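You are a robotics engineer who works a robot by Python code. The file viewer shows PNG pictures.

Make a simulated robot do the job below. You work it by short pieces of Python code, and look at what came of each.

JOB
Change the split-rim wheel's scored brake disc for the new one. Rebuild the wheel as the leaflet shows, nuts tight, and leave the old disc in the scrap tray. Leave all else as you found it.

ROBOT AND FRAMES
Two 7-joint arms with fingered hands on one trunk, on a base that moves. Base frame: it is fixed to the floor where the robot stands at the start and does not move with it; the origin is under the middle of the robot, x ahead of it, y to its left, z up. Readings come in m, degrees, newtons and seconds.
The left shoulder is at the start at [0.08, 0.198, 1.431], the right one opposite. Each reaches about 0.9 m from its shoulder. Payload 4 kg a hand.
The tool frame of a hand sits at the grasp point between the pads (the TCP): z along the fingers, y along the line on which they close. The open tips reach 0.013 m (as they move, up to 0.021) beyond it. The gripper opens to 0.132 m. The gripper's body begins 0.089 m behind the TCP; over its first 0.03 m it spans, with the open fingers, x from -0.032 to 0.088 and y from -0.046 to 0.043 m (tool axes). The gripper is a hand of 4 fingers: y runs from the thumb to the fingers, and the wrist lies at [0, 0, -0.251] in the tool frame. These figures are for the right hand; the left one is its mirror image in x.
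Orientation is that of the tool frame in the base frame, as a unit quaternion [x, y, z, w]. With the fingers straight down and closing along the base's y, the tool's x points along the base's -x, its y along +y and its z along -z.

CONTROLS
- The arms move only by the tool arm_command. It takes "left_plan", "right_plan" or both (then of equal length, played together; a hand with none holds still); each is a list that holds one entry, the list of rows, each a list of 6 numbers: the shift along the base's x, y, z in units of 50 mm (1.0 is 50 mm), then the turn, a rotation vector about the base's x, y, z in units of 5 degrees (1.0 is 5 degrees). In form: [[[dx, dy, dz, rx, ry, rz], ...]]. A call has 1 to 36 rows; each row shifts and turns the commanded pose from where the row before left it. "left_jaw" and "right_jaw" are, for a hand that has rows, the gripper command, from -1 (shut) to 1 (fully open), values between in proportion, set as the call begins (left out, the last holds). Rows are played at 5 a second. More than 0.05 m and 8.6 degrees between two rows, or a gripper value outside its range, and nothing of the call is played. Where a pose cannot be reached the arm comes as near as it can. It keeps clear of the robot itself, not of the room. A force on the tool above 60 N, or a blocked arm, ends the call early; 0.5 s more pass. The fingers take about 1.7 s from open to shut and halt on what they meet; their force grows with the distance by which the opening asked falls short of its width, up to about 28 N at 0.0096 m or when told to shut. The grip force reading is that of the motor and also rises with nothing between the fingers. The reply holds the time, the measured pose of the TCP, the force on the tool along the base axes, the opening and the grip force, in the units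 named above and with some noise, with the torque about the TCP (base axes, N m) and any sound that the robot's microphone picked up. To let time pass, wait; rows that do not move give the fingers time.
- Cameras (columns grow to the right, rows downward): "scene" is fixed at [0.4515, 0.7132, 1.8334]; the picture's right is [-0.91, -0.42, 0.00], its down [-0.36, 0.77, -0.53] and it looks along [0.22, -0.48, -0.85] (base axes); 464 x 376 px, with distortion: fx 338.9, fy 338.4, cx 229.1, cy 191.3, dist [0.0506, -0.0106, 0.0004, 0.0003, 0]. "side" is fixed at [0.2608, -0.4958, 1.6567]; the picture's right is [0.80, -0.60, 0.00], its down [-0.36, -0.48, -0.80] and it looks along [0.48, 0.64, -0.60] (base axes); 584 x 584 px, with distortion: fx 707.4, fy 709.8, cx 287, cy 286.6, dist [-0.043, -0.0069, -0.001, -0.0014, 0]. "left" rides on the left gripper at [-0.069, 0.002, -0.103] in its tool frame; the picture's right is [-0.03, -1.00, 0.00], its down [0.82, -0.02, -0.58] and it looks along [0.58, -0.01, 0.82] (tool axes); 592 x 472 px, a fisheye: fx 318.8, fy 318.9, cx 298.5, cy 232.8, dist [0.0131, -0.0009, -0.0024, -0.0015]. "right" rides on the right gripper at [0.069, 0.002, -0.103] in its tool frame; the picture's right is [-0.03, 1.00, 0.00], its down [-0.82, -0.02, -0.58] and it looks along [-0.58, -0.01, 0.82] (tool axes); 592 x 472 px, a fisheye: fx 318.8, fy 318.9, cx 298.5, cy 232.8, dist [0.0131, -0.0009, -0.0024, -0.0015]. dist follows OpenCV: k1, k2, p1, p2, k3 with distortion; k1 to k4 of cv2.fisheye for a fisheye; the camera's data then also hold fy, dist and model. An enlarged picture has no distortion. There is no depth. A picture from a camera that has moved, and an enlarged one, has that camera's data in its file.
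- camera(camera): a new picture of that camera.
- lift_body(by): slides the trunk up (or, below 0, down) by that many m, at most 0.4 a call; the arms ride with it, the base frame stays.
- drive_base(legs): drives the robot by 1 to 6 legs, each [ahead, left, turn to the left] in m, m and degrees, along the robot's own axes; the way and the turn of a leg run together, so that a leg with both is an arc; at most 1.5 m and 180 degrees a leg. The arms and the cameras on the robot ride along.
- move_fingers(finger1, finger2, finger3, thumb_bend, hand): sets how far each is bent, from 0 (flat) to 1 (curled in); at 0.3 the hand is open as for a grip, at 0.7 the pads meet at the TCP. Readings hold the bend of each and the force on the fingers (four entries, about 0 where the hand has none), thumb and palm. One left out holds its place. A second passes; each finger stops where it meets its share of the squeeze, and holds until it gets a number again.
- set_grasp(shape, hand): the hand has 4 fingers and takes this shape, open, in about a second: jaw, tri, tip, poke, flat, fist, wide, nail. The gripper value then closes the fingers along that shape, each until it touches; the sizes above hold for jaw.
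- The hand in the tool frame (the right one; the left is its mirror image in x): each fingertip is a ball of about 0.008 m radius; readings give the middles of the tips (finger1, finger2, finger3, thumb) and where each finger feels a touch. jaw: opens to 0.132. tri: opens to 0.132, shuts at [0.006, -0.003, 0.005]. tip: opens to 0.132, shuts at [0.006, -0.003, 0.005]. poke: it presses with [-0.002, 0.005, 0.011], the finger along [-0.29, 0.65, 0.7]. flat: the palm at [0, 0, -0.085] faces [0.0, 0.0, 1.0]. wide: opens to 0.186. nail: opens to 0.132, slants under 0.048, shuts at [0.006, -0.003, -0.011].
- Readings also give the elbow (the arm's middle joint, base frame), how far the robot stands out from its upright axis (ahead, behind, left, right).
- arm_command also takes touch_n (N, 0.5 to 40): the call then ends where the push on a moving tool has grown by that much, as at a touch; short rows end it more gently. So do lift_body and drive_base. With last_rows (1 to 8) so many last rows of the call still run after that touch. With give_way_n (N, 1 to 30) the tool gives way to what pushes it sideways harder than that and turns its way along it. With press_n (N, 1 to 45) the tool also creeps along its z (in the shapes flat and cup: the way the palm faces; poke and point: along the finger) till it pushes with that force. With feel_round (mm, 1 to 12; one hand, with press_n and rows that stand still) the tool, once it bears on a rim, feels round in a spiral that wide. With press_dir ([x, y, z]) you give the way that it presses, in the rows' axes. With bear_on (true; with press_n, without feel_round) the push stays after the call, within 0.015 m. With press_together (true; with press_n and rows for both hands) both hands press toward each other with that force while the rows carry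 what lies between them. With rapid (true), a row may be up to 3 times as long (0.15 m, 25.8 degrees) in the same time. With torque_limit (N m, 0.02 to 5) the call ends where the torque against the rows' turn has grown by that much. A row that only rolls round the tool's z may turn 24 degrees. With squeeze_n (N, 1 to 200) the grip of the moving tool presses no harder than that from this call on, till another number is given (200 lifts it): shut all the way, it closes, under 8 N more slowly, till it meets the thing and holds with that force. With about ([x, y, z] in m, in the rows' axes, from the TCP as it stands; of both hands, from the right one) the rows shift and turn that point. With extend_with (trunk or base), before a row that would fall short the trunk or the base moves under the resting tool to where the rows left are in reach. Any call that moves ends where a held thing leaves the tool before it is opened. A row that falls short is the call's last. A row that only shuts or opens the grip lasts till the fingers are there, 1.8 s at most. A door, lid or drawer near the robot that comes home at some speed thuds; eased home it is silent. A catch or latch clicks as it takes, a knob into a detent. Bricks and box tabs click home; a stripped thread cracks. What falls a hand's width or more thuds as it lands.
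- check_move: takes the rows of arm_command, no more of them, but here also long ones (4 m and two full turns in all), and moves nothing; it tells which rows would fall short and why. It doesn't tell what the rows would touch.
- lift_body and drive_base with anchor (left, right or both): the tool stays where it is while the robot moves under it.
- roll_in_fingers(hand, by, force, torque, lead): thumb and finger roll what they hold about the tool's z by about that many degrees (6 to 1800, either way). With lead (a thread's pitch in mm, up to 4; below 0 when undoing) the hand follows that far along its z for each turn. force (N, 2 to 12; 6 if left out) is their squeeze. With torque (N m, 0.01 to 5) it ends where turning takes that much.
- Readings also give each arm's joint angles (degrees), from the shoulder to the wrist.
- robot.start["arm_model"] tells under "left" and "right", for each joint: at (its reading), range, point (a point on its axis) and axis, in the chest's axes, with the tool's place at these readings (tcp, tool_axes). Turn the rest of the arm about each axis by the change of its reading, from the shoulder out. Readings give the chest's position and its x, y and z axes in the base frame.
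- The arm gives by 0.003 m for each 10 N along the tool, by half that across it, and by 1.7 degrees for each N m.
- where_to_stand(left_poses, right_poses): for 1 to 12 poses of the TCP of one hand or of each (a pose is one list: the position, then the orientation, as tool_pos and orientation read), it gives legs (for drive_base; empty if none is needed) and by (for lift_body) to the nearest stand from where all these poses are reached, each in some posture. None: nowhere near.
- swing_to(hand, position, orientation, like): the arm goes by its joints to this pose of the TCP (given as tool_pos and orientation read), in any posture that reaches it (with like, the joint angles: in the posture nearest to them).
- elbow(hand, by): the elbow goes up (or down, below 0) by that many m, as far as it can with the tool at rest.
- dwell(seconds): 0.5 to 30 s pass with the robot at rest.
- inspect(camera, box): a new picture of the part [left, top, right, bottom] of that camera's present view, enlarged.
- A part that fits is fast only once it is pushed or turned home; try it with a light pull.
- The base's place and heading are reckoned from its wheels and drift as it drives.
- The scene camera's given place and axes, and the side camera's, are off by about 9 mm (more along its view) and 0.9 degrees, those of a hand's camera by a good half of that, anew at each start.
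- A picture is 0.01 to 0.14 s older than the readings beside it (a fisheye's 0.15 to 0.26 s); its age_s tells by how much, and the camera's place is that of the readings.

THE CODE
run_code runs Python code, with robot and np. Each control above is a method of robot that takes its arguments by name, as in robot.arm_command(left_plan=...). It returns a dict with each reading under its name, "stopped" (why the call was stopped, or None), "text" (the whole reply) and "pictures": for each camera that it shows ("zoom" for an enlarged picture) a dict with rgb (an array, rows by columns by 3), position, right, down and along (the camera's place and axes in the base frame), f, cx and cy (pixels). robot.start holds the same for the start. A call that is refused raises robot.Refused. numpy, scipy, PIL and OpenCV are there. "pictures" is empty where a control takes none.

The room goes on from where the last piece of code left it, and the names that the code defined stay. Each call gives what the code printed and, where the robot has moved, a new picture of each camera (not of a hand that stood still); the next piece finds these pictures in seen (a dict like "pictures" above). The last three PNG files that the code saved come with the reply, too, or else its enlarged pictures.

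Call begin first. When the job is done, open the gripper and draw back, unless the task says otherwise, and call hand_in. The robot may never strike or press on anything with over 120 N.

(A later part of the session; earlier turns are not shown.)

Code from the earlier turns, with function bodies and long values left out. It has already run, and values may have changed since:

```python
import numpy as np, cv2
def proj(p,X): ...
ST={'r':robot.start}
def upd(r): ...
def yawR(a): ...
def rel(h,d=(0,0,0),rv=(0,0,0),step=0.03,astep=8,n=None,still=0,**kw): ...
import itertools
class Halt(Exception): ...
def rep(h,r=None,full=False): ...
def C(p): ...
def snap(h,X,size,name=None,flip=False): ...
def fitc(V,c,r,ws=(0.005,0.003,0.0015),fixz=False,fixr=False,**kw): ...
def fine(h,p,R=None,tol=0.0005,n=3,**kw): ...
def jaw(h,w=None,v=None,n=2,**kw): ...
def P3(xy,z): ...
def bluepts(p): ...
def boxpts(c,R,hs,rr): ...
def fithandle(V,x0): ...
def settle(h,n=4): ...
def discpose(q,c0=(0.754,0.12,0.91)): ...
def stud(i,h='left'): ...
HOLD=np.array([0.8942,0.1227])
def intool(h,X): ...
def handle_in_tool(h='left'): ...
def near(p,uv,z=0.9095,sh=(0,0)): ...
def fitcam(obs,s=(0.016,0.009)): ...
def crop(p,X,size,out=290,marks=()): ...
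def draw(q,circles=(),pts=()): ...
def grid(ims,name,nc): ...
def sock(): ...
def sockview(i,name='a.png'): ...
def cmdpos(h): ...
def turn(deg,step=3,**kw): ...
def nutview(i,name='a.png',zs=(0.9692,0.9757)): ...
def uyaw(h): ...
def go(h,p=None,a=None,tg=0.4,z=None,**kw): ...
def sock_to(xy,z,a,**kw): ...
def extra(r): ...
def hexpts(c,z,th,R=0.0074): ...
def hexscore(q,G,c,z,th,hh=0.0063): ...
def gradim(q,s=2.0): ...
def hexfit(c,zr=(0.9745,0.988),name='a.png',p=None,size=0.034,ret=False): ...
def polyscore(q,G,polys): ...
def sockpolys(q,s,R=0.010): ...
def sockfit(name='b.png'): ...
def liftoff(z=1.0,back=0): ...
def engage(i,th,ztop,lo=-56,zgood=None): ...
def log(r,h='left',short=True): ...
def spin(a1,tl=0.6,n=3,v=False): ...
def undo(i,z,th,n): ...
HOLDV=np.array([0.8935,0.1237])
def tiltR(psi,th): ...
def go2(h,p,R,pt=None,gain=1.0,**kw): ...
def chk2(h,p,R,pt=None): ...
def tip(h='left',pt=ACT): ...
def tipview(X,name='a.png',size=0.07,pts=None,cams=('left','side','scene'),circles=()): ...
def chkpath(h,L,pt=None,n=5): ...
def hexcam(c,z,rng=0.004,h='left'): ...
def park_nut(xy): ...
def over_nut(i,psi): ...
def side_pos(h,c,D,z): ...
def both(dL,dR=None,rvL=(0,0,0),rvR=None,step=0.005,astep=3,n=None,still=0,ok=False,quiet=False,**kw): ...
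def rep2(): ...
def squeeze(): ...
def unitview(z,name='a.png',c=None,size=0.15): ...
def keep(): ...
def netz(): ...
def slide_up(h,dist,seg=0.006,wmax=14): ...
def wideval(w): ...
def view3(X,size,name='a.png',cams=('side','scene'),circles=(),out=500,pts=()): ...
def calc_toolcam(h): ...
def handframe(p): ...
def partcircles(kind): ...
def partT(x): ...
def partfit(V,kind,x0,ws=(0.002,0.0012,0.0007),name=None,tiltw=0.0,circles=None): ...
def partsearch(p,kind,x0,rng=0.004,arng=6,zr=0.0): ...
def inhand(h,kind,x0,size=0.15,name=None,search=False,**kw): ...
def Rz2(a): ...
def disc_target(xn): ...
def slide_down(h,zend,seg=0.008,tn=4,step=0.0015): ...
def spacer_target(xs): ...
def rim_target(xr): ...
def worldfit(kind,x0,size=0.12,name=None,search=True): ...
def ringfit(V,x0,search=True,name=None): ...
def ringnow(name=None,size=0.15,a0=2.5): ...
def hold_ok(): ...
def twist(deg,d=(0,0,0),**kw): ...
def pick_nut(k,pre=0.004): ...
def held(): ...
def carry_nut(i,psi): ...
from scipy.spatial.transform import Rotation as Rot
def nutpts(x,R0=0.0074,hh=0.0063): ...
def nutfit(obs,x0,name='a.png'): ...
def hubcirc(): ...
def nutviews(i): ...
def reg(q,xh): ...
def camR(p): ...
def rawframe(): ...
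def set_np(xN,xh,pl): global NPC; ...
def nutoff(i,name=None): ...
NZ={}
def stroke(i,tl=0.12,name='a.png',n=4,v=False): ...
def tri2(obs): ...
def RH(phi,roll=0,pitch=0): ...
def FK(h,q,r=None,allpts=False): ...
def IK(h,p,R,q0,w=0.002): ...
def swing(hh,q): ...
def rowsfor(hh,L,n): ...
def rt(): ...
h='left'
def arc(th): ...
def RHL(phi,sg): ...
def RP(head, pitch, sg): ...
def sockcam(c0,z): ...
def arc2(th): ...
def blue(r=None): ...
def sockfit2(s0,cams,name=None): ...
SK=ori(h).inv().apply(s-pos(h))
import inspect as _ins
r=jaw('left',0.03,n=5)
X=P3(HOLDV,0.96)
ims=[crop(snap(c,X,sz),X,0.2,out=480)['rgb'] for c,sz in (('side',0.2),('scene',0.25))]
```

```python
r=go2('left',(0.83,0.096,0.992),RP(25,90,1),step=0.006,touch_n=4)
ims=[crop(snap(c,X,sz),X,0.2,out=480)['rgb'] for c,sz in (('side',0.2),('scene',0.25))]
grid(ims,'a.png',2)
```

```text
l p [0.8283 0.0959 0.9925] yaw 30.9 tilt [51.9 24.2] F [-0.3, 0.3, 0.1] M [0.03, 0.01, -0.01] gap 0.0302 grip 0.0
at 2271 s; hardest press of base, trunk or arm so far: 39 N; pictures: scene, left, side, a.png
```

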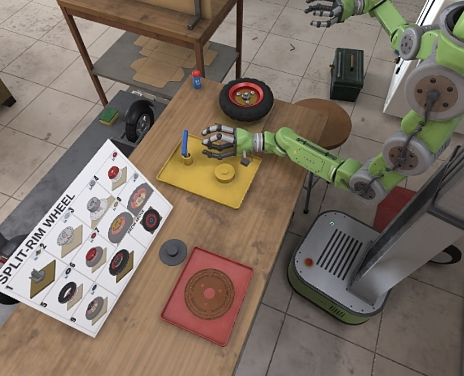

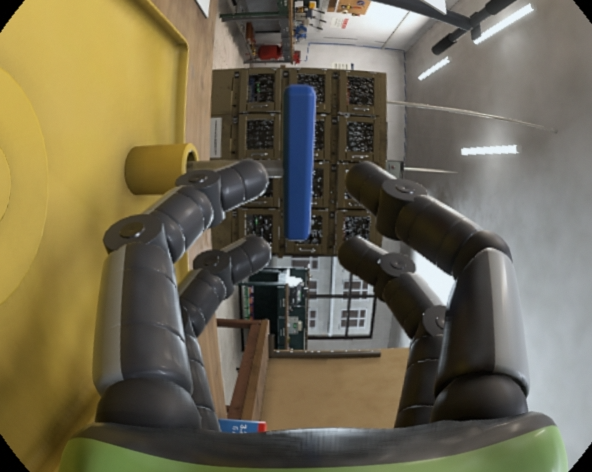

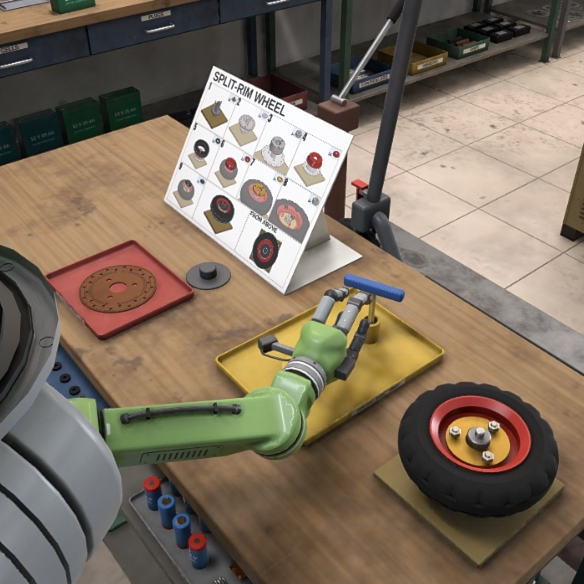

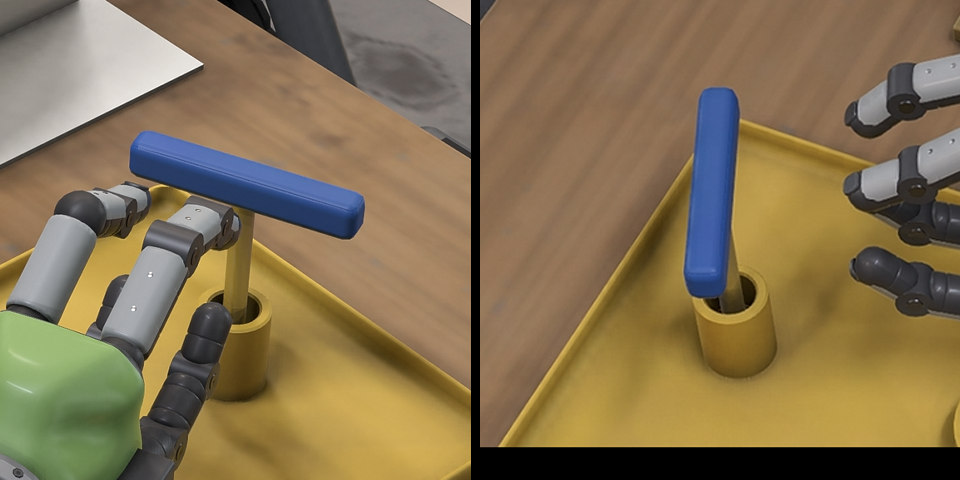

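```python
print(RP(25,0,1).as_quat(), yawR(115).as_quat())
```

```text
[-0.8434  0.5373  0.      0.    ] [-0.8434  0.5373  0.      0.    ]
at 2271 s; hardest press of base, trunk or arm so far: 39 N; pictures: none, as the robot has not moved
```

```python
L=[((0.83,0.096,1.06),RP(25,90,1)),((0.80,0.08,1.07),RP(25,65,1)),((0.78,0.07,1.07),RP(25,35,1)),((0.80,0.08,1.06),RP(25,0,1)),((0.8942,0.1227,1.05),RP(25,0,1))]
print(chkpath('left',L))
```

```text
every row is in reach
at 2271 s; hardest press of base, trunk or arm so far: 39 N; pictures: scene, side
```

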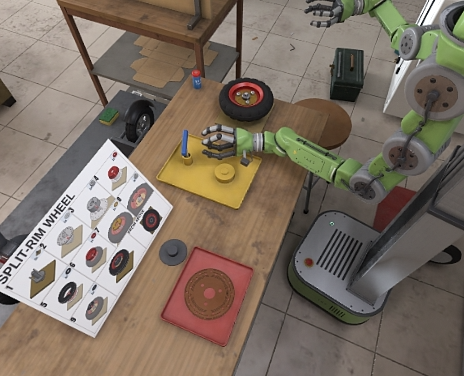

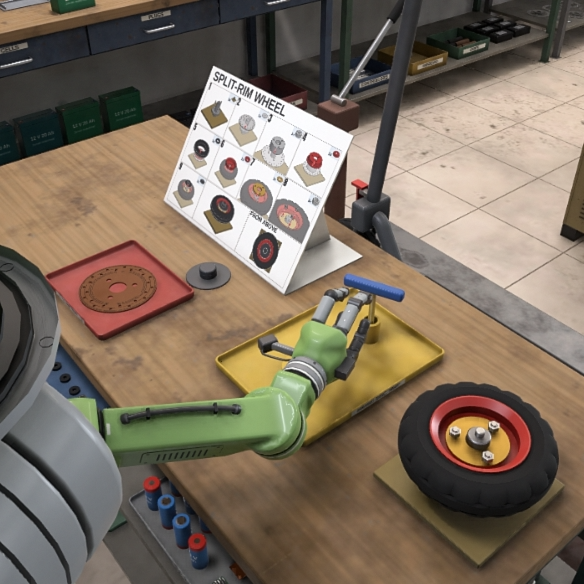

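```python
for p,R in L:
    r=go2('left',p,R,step=0.02,astep=6)
r=go2('left',L[-1][0],L[-1][1],still=2)
print(r['left_joint angles'], uyaw('left'))
X=P3(HOLDV,0.97)
PP={c:snap(c,X,sz) for c,sz in (('side',0.2),('scene',0.25))}
ims=[crop(PP[c],X,0.16,out=480)['rgb'] for c in PP]
grid(ims,'a.png',2)
```

```text
l p [0.8306 0.0958 1.0605] yaw 57.4 tilt [52.  24.1] F [0.7, -0.3, -0.3] M [0.0, 0.02, 0.01] gap 0.0302 grip 0.1 
l p [0.7999 0.0795 1.0697] yaw 114.7 tilt [47.1 22.3] F [-0.3, 0.4, -0.2] M [-0.03, 0.02, -0.03] gap 0.0302 grip 0.1 
l p [0.78   0.0705 1.0693] yaw 115.4 tilt [29.9 13.6] F [0.2, 0.5, 0.6] M [0.04, 0.01, 0.02] gap 0.0302 grip 0.1 
l p [0.8    0.08   1.0587] yaw 115.1 tilt [-0.3  0. ] F [-0.3, -0.2, 0.7] M [0.03, -0.02, 0.0] gap 0.0302 grip 0.1 
l p [0.8934 0.1233 1.0492] yaw 115.1 tilt [-0.3  0. ] F [0.7, -0.1, 0.1] M [0.02, 0.0, -0.03] gap 0.0302 grip 0.0 
l p [0.8935 0.1232 1.049 ] yaw 115.1 tilt [-0.3  0. ] F [0.1, -0.5, -0.6] M [0.0, -0.02, 0.01] gap 0.0302 grip 0.1 
[12.1, 40.1, 26.9, 38.0, 131.1, 132.8, -26.0] 115.06665371195102
at 2281 s; hardest press of base, trunk or arm so far: 39 N; pictures: scene, right, left, side, a.png
```

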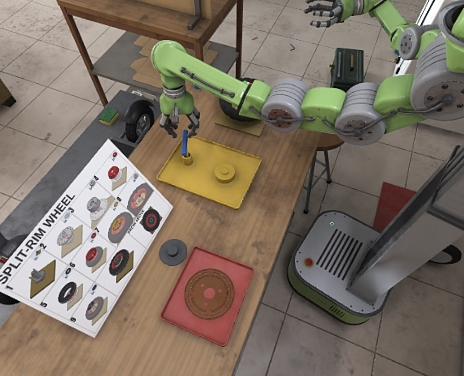

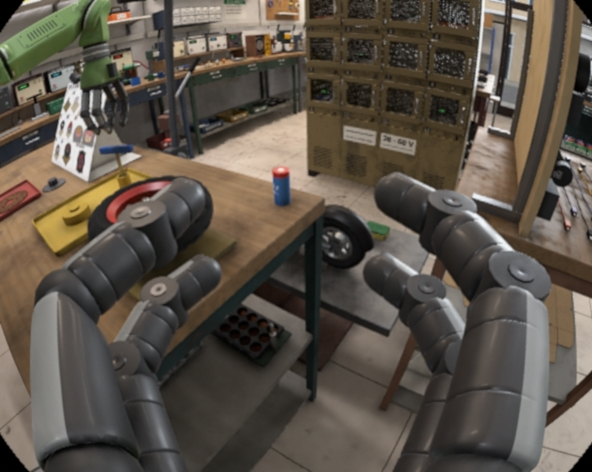

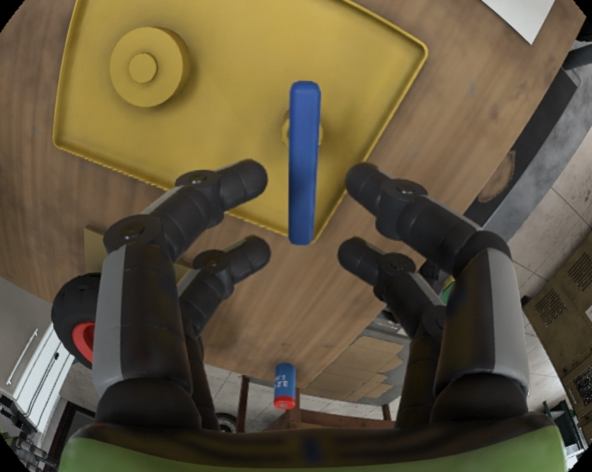

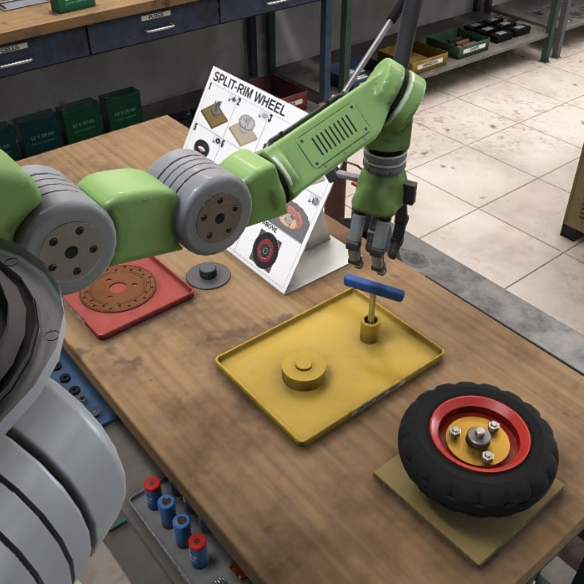

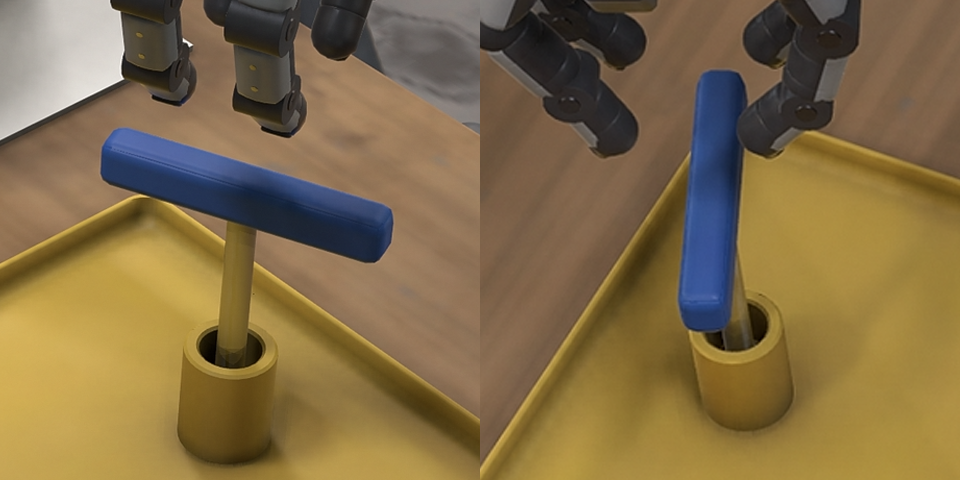

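```python
PP['left']=snap('left',P3(HOLDV,0.99),0.16)
def bmask(p):
    im=np.asarray(p['rgb']).astype(int); m=((im[...,2]>im[...,0]+22)&(im[...,2]>im[...,1]+12)).astype(np.uint8)
    n,lab,st,cen=cv2.connectedComponentsWithStats(m); uv=proj(p,P3(HOLDV,0.99))[0]
    k=min((k for k in range(1,n) if st[k,4]>300),key=lambda k:np.linalg.norm(cen[k]-uv)); return (lab==k).astype(np.uint8)
MS={c:bmask(PP[c]) for c in PP}
angs=np.radians(np.arange(0,360,10)); DD=np.stack([np.cos(angs),np.sin(angs)],1)
SUP={c:(np.argwhere(MS[c])[:,::-1]@DD.T).max(0)+0.5 for c in PP}
def hres(x):
    c=x[:3]; R=Rot.from_euler('ZYX',x[3:6],degrees=True); hl,hw,hh,rr=x[6:10]
    V=np.array(list(itertools.product((-1,1),repeat=3)))*(np.array([hl,hw,hh])-rr); W=c+R.apply(V); out=[]
    for k in PP:
        p=PP[k]; uv=proj(p,W); sc=p['f']/((W-p['position'])@p['along'])
        out.append((((uv@DD.T)+(sc*rr)[:,None]).max(0)-SUP[k])/sc.mean()*1000)
    return np.concatenate(out)
from scipy.optimize import least_squares as LSQ
s=LSQ(hres,[*P3(HOLDV,0.99),115,0,0,0.05,0.008,0.007,0.003],x_scale=[1e-3]*3+[1]*3+[1e-3]*4,loss='soft_l1',f_scale=0.3)
print(s.x.round(4),np.sqrt(np.mean(s.fun**2)))
```

```text
[  0.8936   0.1236   0.9898 115.1489   0.2728  -0.2861   0.0499   0.0075   0.008    0.0043] 0.40837061931114793
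at 2281 s; hardest press of base, trunk or arm so far: 39 N; pictures: 4302_zoom.png
```

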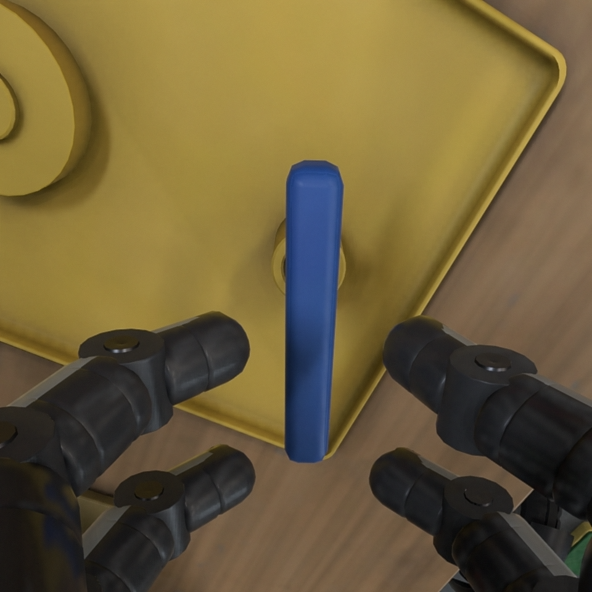

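```python
r=go('left',(0.8939,0.1231,1.015),115.1,step=0.01,still=2)
r=go('left',(0.8939,0.1231,0.9942),115.1,step=0.003,touch_n=3)
r=go('left',(0.8939,0.1231,0.9942),115.1,still=2)
print(handle_in_tool().round(2), blue(), r['left_fingertips'])
```

```text
l p [0.8943 0.1235 1.0149] yaw 115.1 tilt [0.1 0.5] F [0.5, 0.4, -0.4] M [-0.01, 0.0, -0.01] gap 0.0302 grip 0.2 
l p [0.8942 0.1227 0.9938] yaw 115.0 tilt [ 0.1 -0.1] F [-0.5, -0.2, 0.6] M [-0.01, -0.02, 0.0] gap 0.0302 grip 0.0 
l p [0.8935 0.122  0.9932] yaw 115.0 tilt [ 0.  -0.2] F [-0.4, 0.0, 0.0] M [-0.02, 0.03, 0.01] gap 0.0302 grip 0.1 
[ 0.29 -0.33  3.5   0.41  0.62  0.51] (102, 312, 305.9) [[-0.0178, 0.0232, 0.006], [0.0174, 0.0231, 0.0055], [0.0181, -0.022, 0.0048], [-0.0189, -0.0222, 0.0053]]
at 2285 s; hardest press of base, trunk or arm so far: 39 N; pictures: scene, left, side, 4320_zoom.png
```

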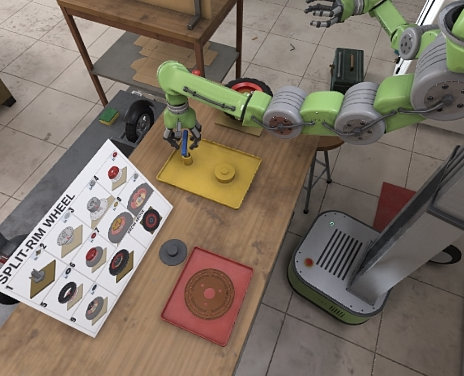

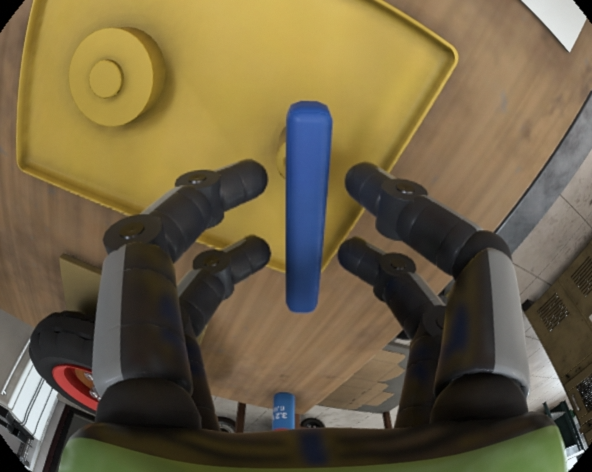

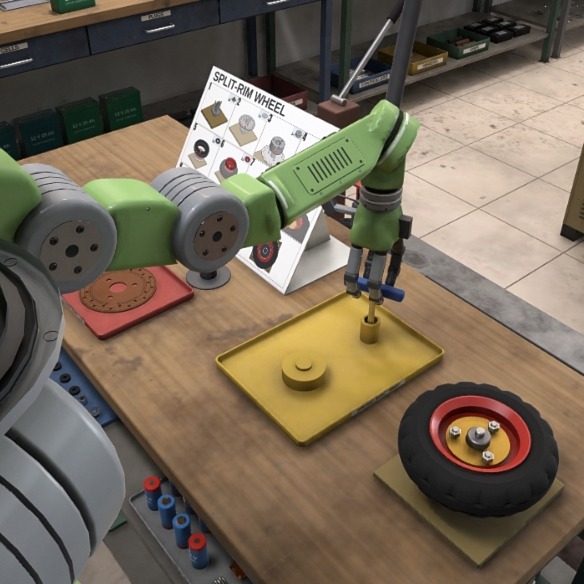

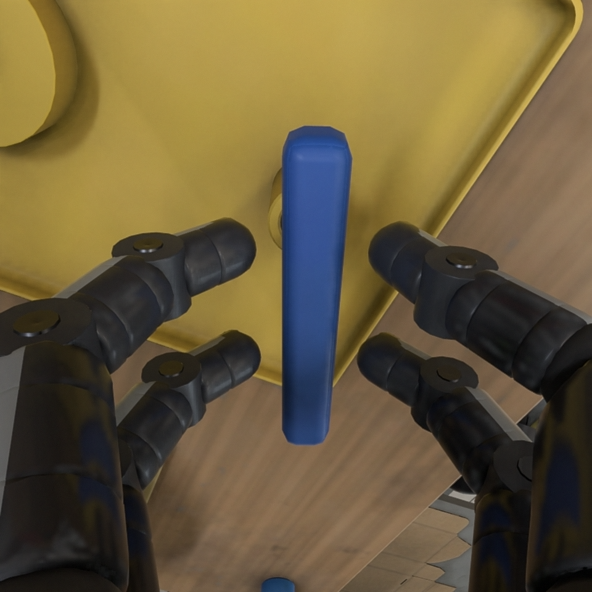

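```python
r=jaw('left',v=-1,n=6,squeeze_n=16)
print(r['left_finger forces'], r['left_touch'])
print(handle_in_tool().round(2), blue())
r=rel('left',(0,0,0.02),step=0.003,still=2); print(handle_in_tool().round(2), blue())
```

```text
l p [0.8936 0.123  0.9941] yaw 115.0 tilt [ 0.  -0.2] F [-0.5, -1.3, -0.9] M [0.0, 0.0, 0.02] gap 0.011 grip 16.0 
[15.1, 14.4, 14.3, 0.1, 15.0, 0.0] [[-0.0175, 0.0093, 0.0044], [0.0181, 0.0083, 0.0054], [0.0172, -0.0084, 0.0049], [-0.0186, -0.0073, 0.0047]]
[-0.2  -0.23  2.45 -0.12 -0.7   0.7 ] (103, 313, 305.6)
l p [0.893  0.1229 1.0155] yaw 115.0 tilt [ 0.  -0.2] F [-0.1, 0.2, -1.5] M [-0.02, 0.02, 0.02] gap 0.011 grip 15.4 
[ 0.05 -1.2   2.8  -0.03 -0.7   0.7 ] (102, 313, 305.6)
at 2291 s; hardest press of base, trunk or arm so far: 39 N; pictures: scene, left, side, 4326_zoom.png, 4331_zoom.png
```

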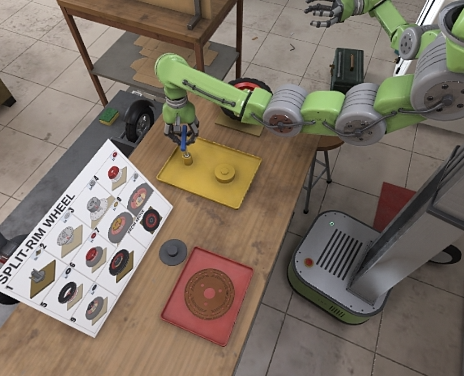

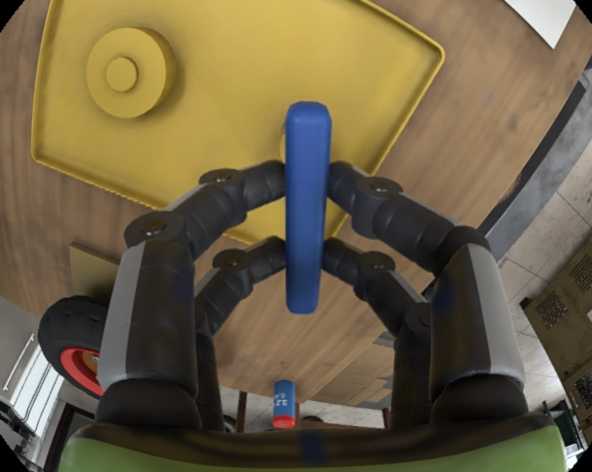

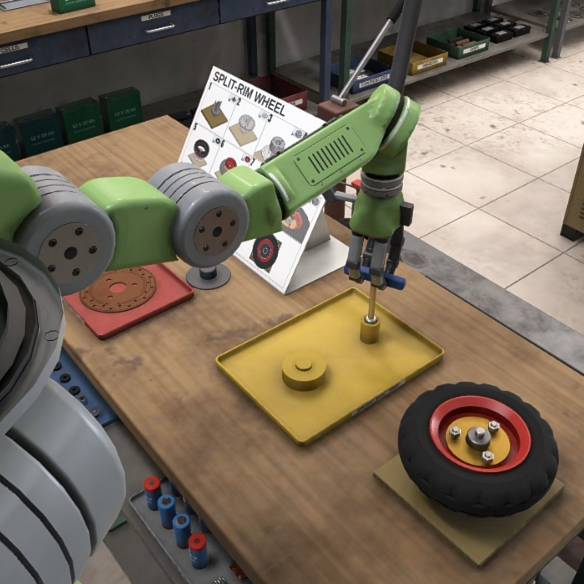

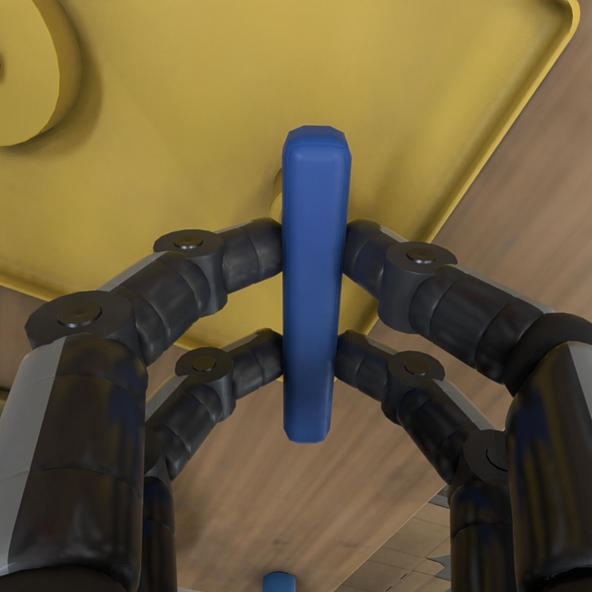

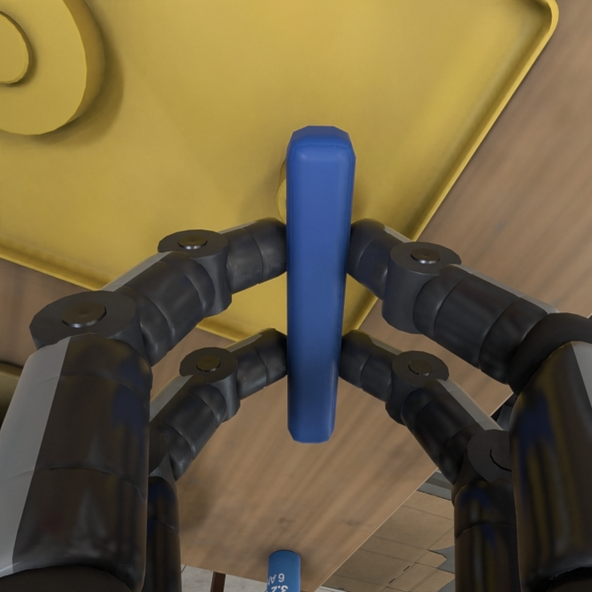

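```python
SOCK=np.array([0,0,0.1092])
r=go('left',None,None,z=1.05,step=0.004,still=2); print(handle_in_tool().round(2), blue(), r['left_fingertips'])
s=sockfit('b.png')
```

```text
l p [0.892  0.123  1.0506] yaw 115.0 tilt [ 0.1 -0.1] F [-1.1, 0.1, -1.7] M [0.02, -0.02, 0.01] gap 0.0112 grip 16.0 
[ 1.27 -2.54  2.3   0.09 -0.66  0.58] (103, 314, 305.9) [[-0.0175, 0.0121, 0.005], [0.0186, 0.0126, 0.0043], [0.0179, -0.0129, 0.0053], [-0.0177, -0.0126, 0.0056]]
socket seen [0.8937 0.1224 0.9418] minus reading mm [ 1.6 -0.3  0.4] in tool [  0.9  -1.3 108.8]
at 2294 s; hardest press of base, trunk or arm so far: 39 N; pictures: scene, left, side, b.png
```

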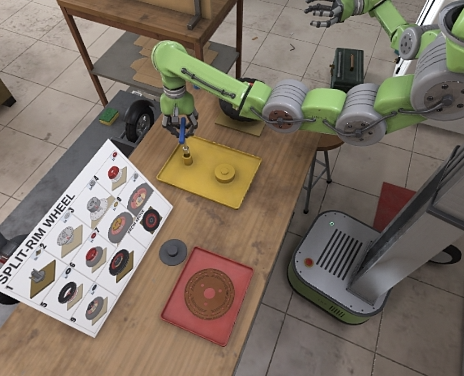

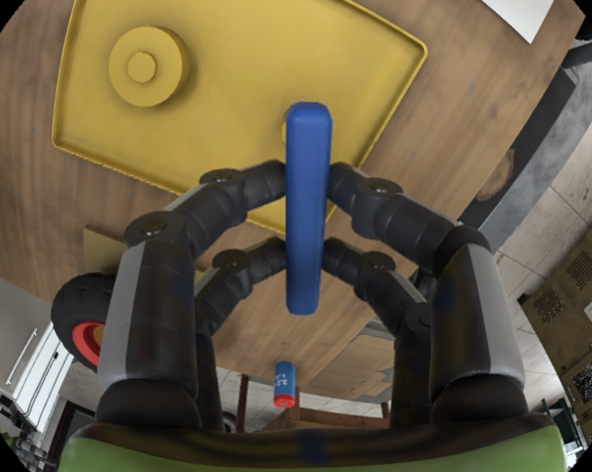

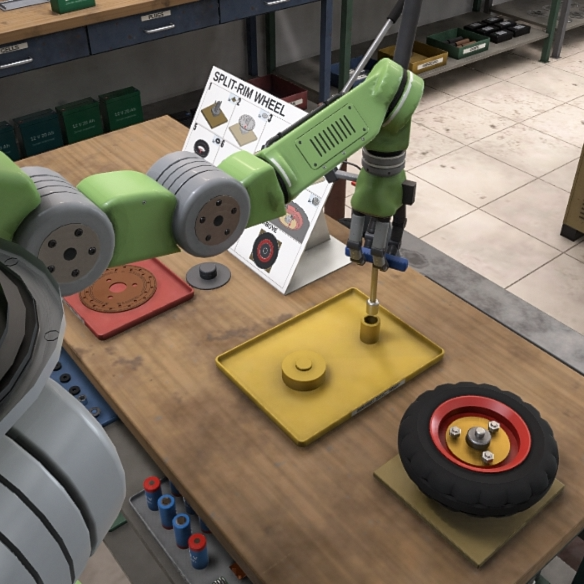

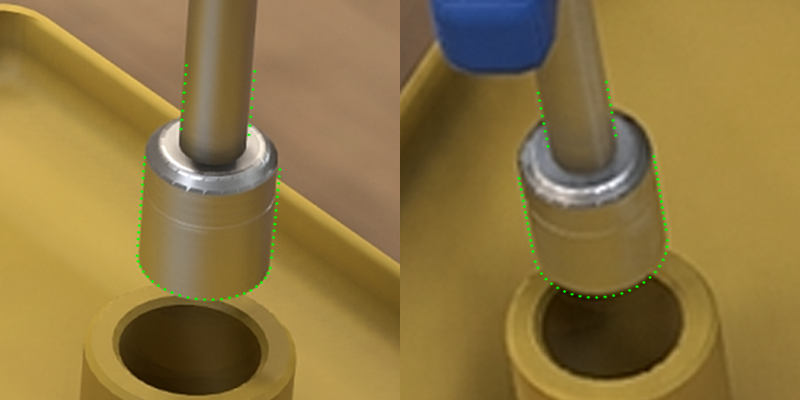

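```python
SOCK=np.array([0.0004,-0.0007,0.1090])
ims=[]
for i in range(3):
    NZ[i]=hexfit(stud(i),zr=(0.9735,0.983),name=None); ims.append(ST['im'])
grid(ims,'a.png',3)
r=go('left',None,None,z=1.12,step=0.008); print(blue())
r=sock_to(stud(0),1.011,130,step=0.012,still=2); print(blue(),r['left_joint angles'])
```

```text
nut top z 0.9770 corner angle 40 score 13.2 lat 0.0
nut top z 0.9766 corner angle 39 score 11.7 lat 0.2
nut top z 0.9769 corner angle 39 score 11.9 lat 0.5
l p [0.8947 0.1241 1.1213] yaw 115.0 tilt [ 0.1 -0.1] F [0.5, 0.8, -1.5] M [0.01, 0.03, 0.02] gap 0.0112 grip 16.2 
(102, 334, 305.5)
l p [ 0.8342 -0.1717  1.12  ] yaw 129.9 tilt [-0.  -0.1] F [0.3, -0.9, -1.4] M [0.0, 0.01, -0.01] gap 0.0112 grip 16.2 
(102, 314, 306.1) [-17.5, 45.5, 26.1, 42.1, 118.3, 149.8, 5.7]
at 2303 s; hardest press of base, trunk or arm so far: 39 N; pictures: scene, right, left, side, a.png
```

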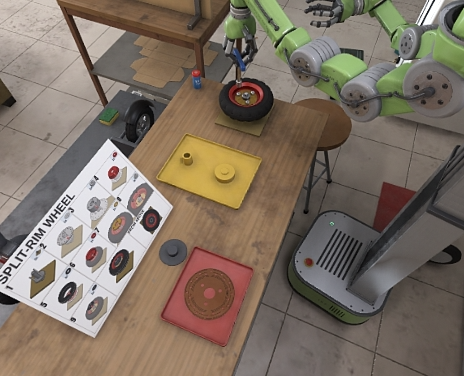

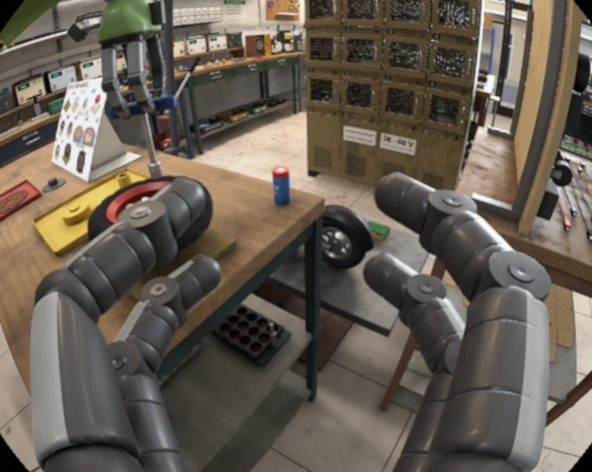

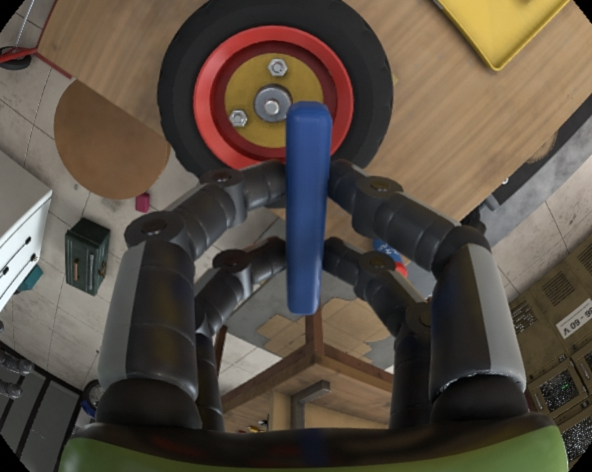

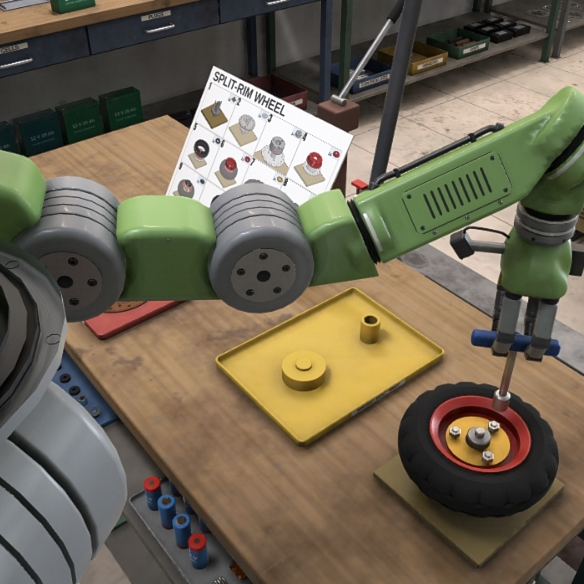

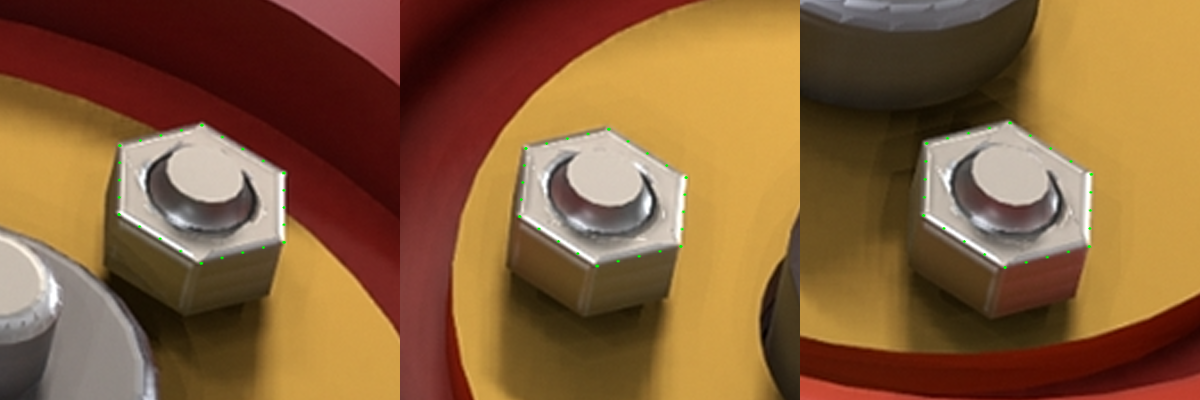

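```python
r=sock_to(stud(0),0.997,130,step=0.005,still=2)
s=sockfit(None)
ok=engage(0,40,0.9770,lo=103); print(ok, blue())
if ok:
    rel('left',(0,0,0.0006),quiet=True)
    spin(-56,tl=0.12,n=4,v=True)
print(blue())
```

```text
l p [ 0.8336 -0.1706  1.1059] yaw 130.6 tilt [-0.1  0.2] F [0.1, -0.3, -1.5] M [-0.02, -0.03, 0.01] gap 0.0112 grip 15.9 
socket seen [ 0.8346 -0.1715  1.    ] minus reading mm [ 0.3 -1.3  3.1] in tool [  1.6  -0.1 105.9]
socket seen [ 0.8348 -0.1715  0.9897] minus reading mm [-0.3  0.   2.6] in tool [  0.2  -0.5 106.4]
down to 0.9755 (nut top 0.9770) at yaw 130, err [-0.1  0.5]
False (103, 314, 306.7)
(103, 314, 306.6)
at 2307 s; hardest press of base, trunk or arm so far: 39 N; pictures: scene, right, left, side, 4375_zoom.png, 4382_zoom.png, 4384_zoom.png
```

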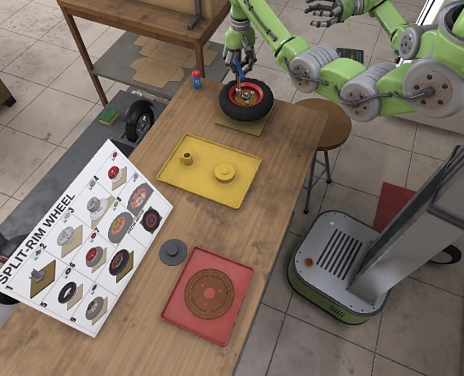

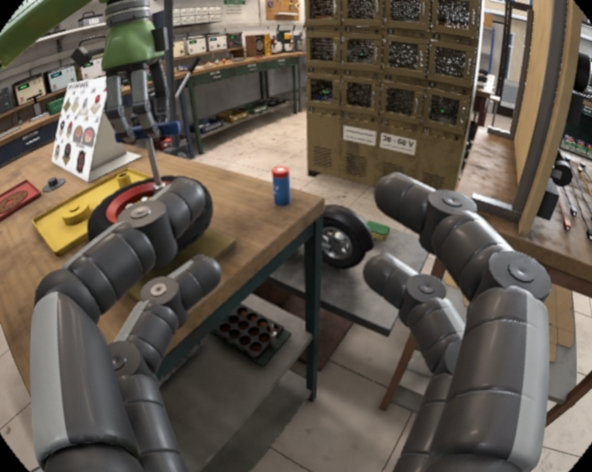

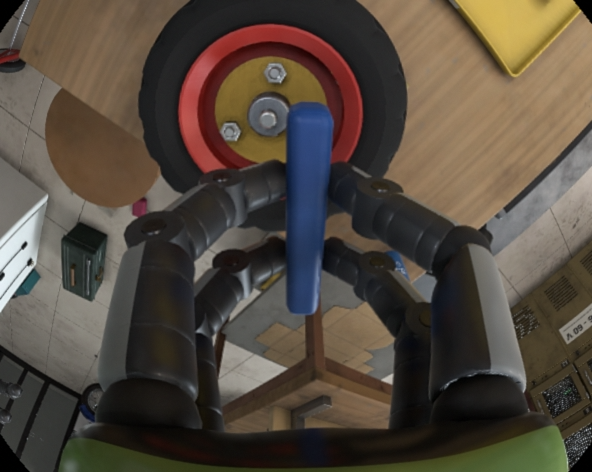

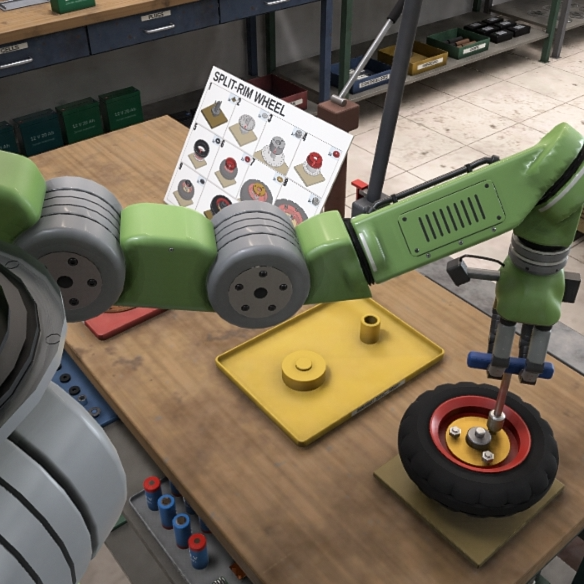

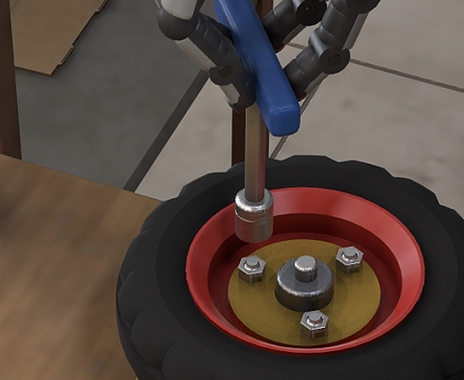

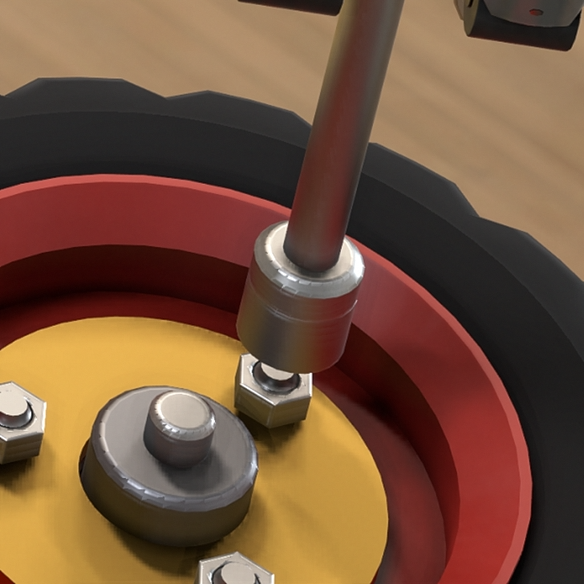

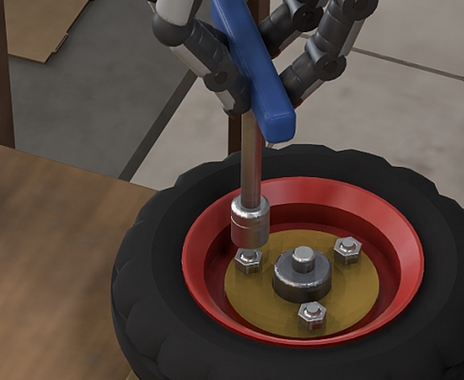

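```python
r=upd(robot.dwell(seconds=0.6)); print(r['left_mean force'], r['left_moment'])
s=sockfit('b.png'); print((s[:2]-stud(0))*1000)
```

```text
[-0.08, 0.19, -0.18] [0.03, 0.0, 0.0]
socket seen [ 0.8343 -0.1719  0.9773] minus reading mm [-1.  -0.3  1.7] in tool [ -0.    0.3 107.3]
[-0.3892 -0.8745]
at 2308 s; hardest press of base, trunk or arm so far: 39 N; pictures: scene, side, b.png
```

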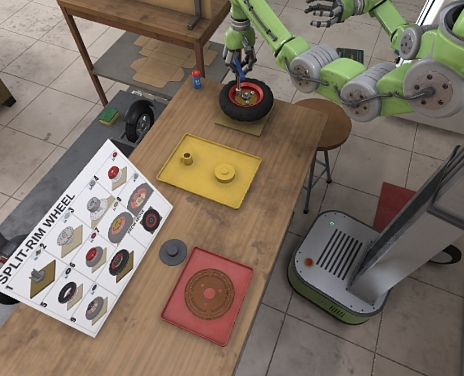

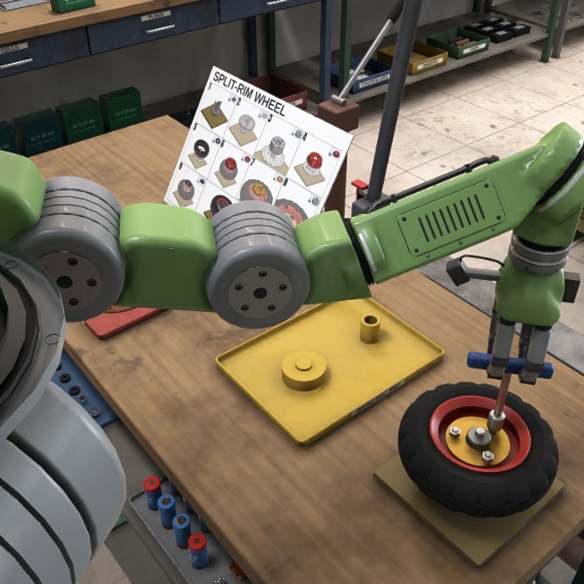

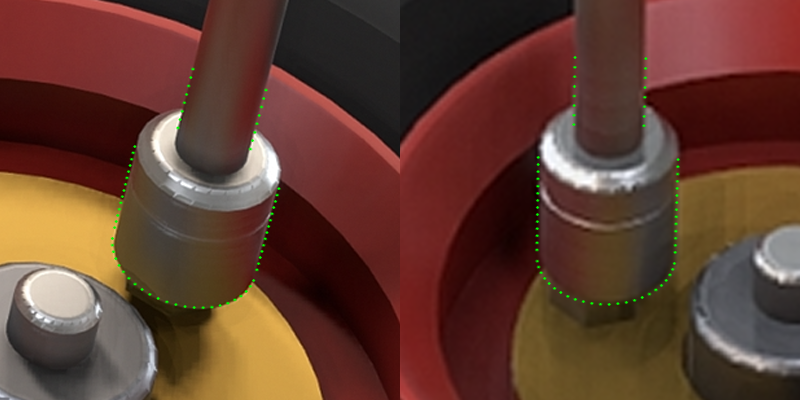

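```python
SOCK=np.array([0.0004,-0.0003,0.1072])
def seat(i,ztop,tries=4):
    for k in range(tries):
        rel('left',(0,0,0.002),n=1,still=2,quiet=True)
        e=stud(i)-sockfit(None)[:2]
        rel('left',(e[0]*0.8,e[1]*0.8,0),(0,0,(0,-4,8,-4)[k%4]),n=2,still=2,quiet=True)
        r=rel('left',(0,0,0.967-sock()[2]),step=0.002,touch_n=3.5,quiet=True); z=sock()[2]
        print('try',k,'down to %.4f yaw %.0f'%(z,uyaw('left')),(e*1000).round(1),r['left_wrist_force'])
        if z<ztop-0.003: return True
    return False
ok=seat(0,0.977,2); print(ok, blue())
```

```text
socket seen [ 0.8342 -0.1719  0.9786] minus reading mm [-0.4 -0.4  1.4] in tool [  0.4   0.3 105.8]
try 0 down to 0.9687 yaw 130 [0.5 0.9] [-0.1, -0.6, 0.9]
True (103, 314, 306.7)
at 2311 s; hardest press of base, trunk or arm so far: 39 N; pictures: scene, left, side, 4397_zoom.png, 4399_zoom.png
```

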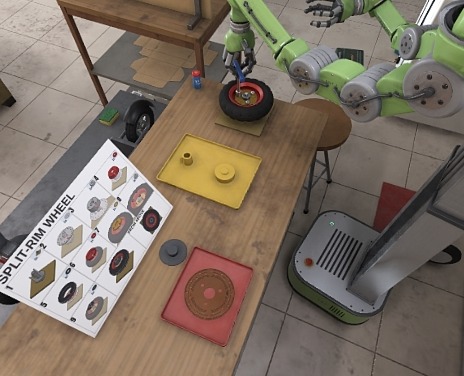

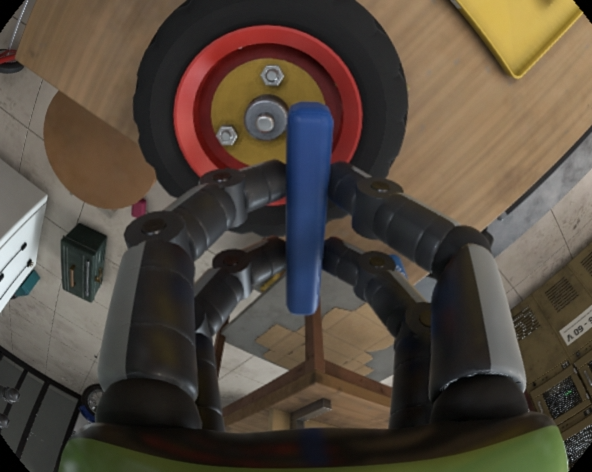

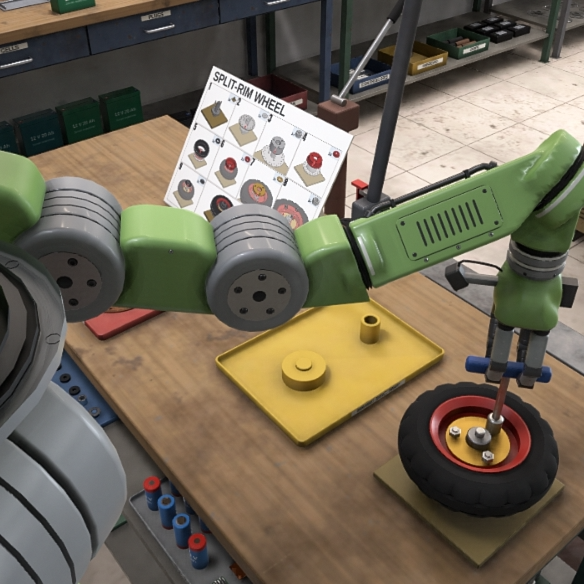

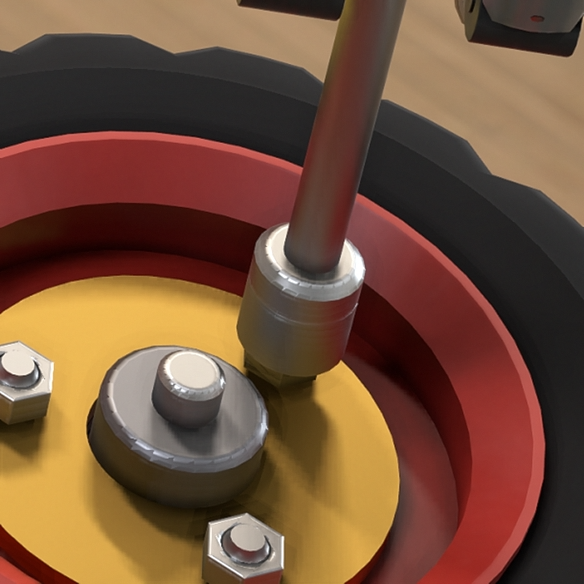

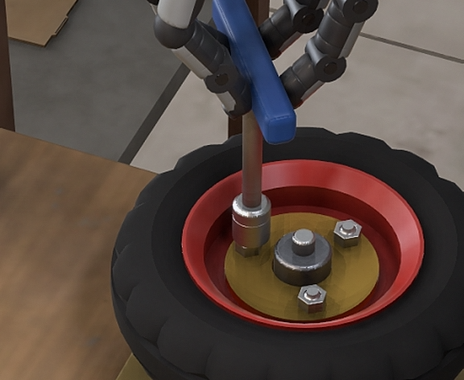

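```python
rel('left',(0,0,0.0012),quiet=True)
try: spin(-56,tl=0.12,n=4,v=True)
except Halt as e: print('halt',e)
print(blue())
```

```text
yaw 83 z 0.9703 F [0.1, 0.2, 0.2] M [-0.04, 0.0, 0.02] 
   yaw 37 z 0.9676 F [1.6, -1.5, 0.0] M [-0.02, -0.04, 0.02] 
   yaw -10 z 0.9676 F [0.7, -1.5, 0.5] M [-0.02, -0.04, 0.02] 
   yaw -56 z 0.9677 F [0.2, -1.4, -0.4] M [-0.1, -0.05, 0.02] 
(102, 312, 305.2)
at 2318 s; hardest press of base, trunk or arm so far: 39 N; pictures: scene, left, side
```

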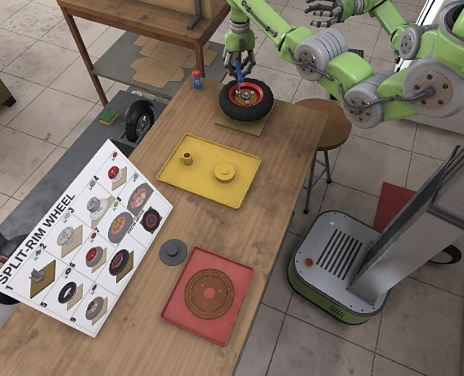

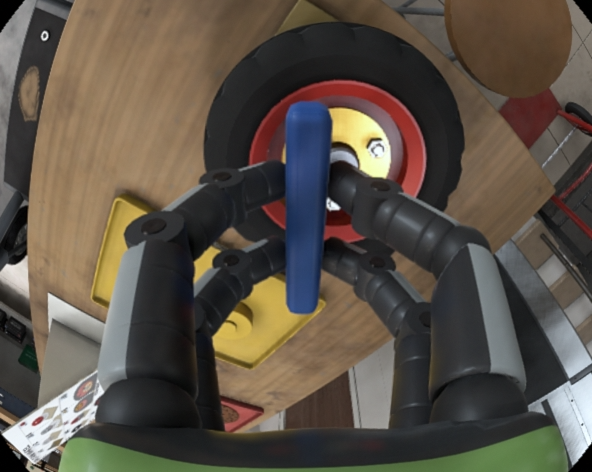

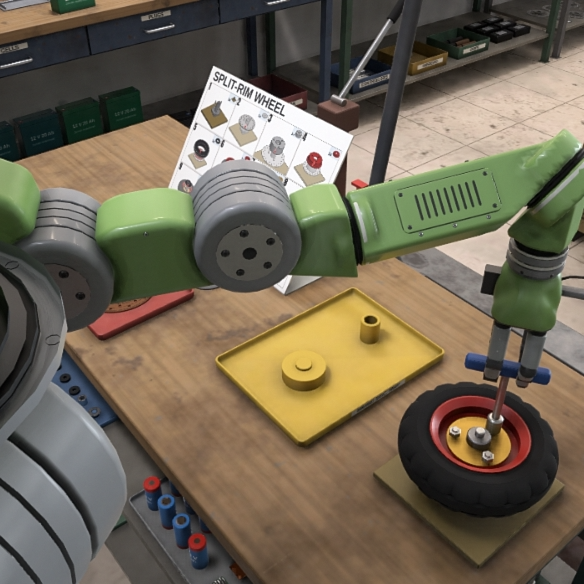

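```python
def backswing(i,a,z=0.983,astep=7,seg=62):
    n=max(1,int(np.ceil(abs(a-uyaw('left'))/seg)))
    a0=uyaw('left')
    for k in range(1,n+1):
        r=sock_to(stud(i),z,a0+(a-a0)*k/n,astep=astep,step=0.004,quiet=True); b=blue(r)
        print('   swing yaw %.0f z %.4f'%(uyaw('left'),sock()[2]),b,r['left_wrist_force'],r['left_finger_gap'])
        if b is None or b[1]<306: raise Halt('slip')
turn(3,step=3,quiet=True)
rel('left',(0,0,0.983-sock()[2]),step=0.003,still=1,quiet=True)
backswing(0,250)
s=sockfit('b.png')
```

```text
swing yaw 7 z 0.9841 (102, 314, 305.8) [0.2, -0.1, -1.4] 0.0115
   swing yaw 68 z 0.9828 (99, 305, 306.0) [-0.5, 0.5, -1.4] 0.0115
Traceback (most recent call last):
  File "code220", line 10, in <module>
    backswing(0,250)
    ~~~~~~~~~^^^^^^^
  File "code220", line 7, in backswing
    if b is None or b[1]<306: raise Halt('slip')
                              ^^^^^^^^^^^^^^^^^^
Halt: slip
at 2324 s; hardest press of base, trunk or arm so far: 39 N; pictures: scene, left, side
```

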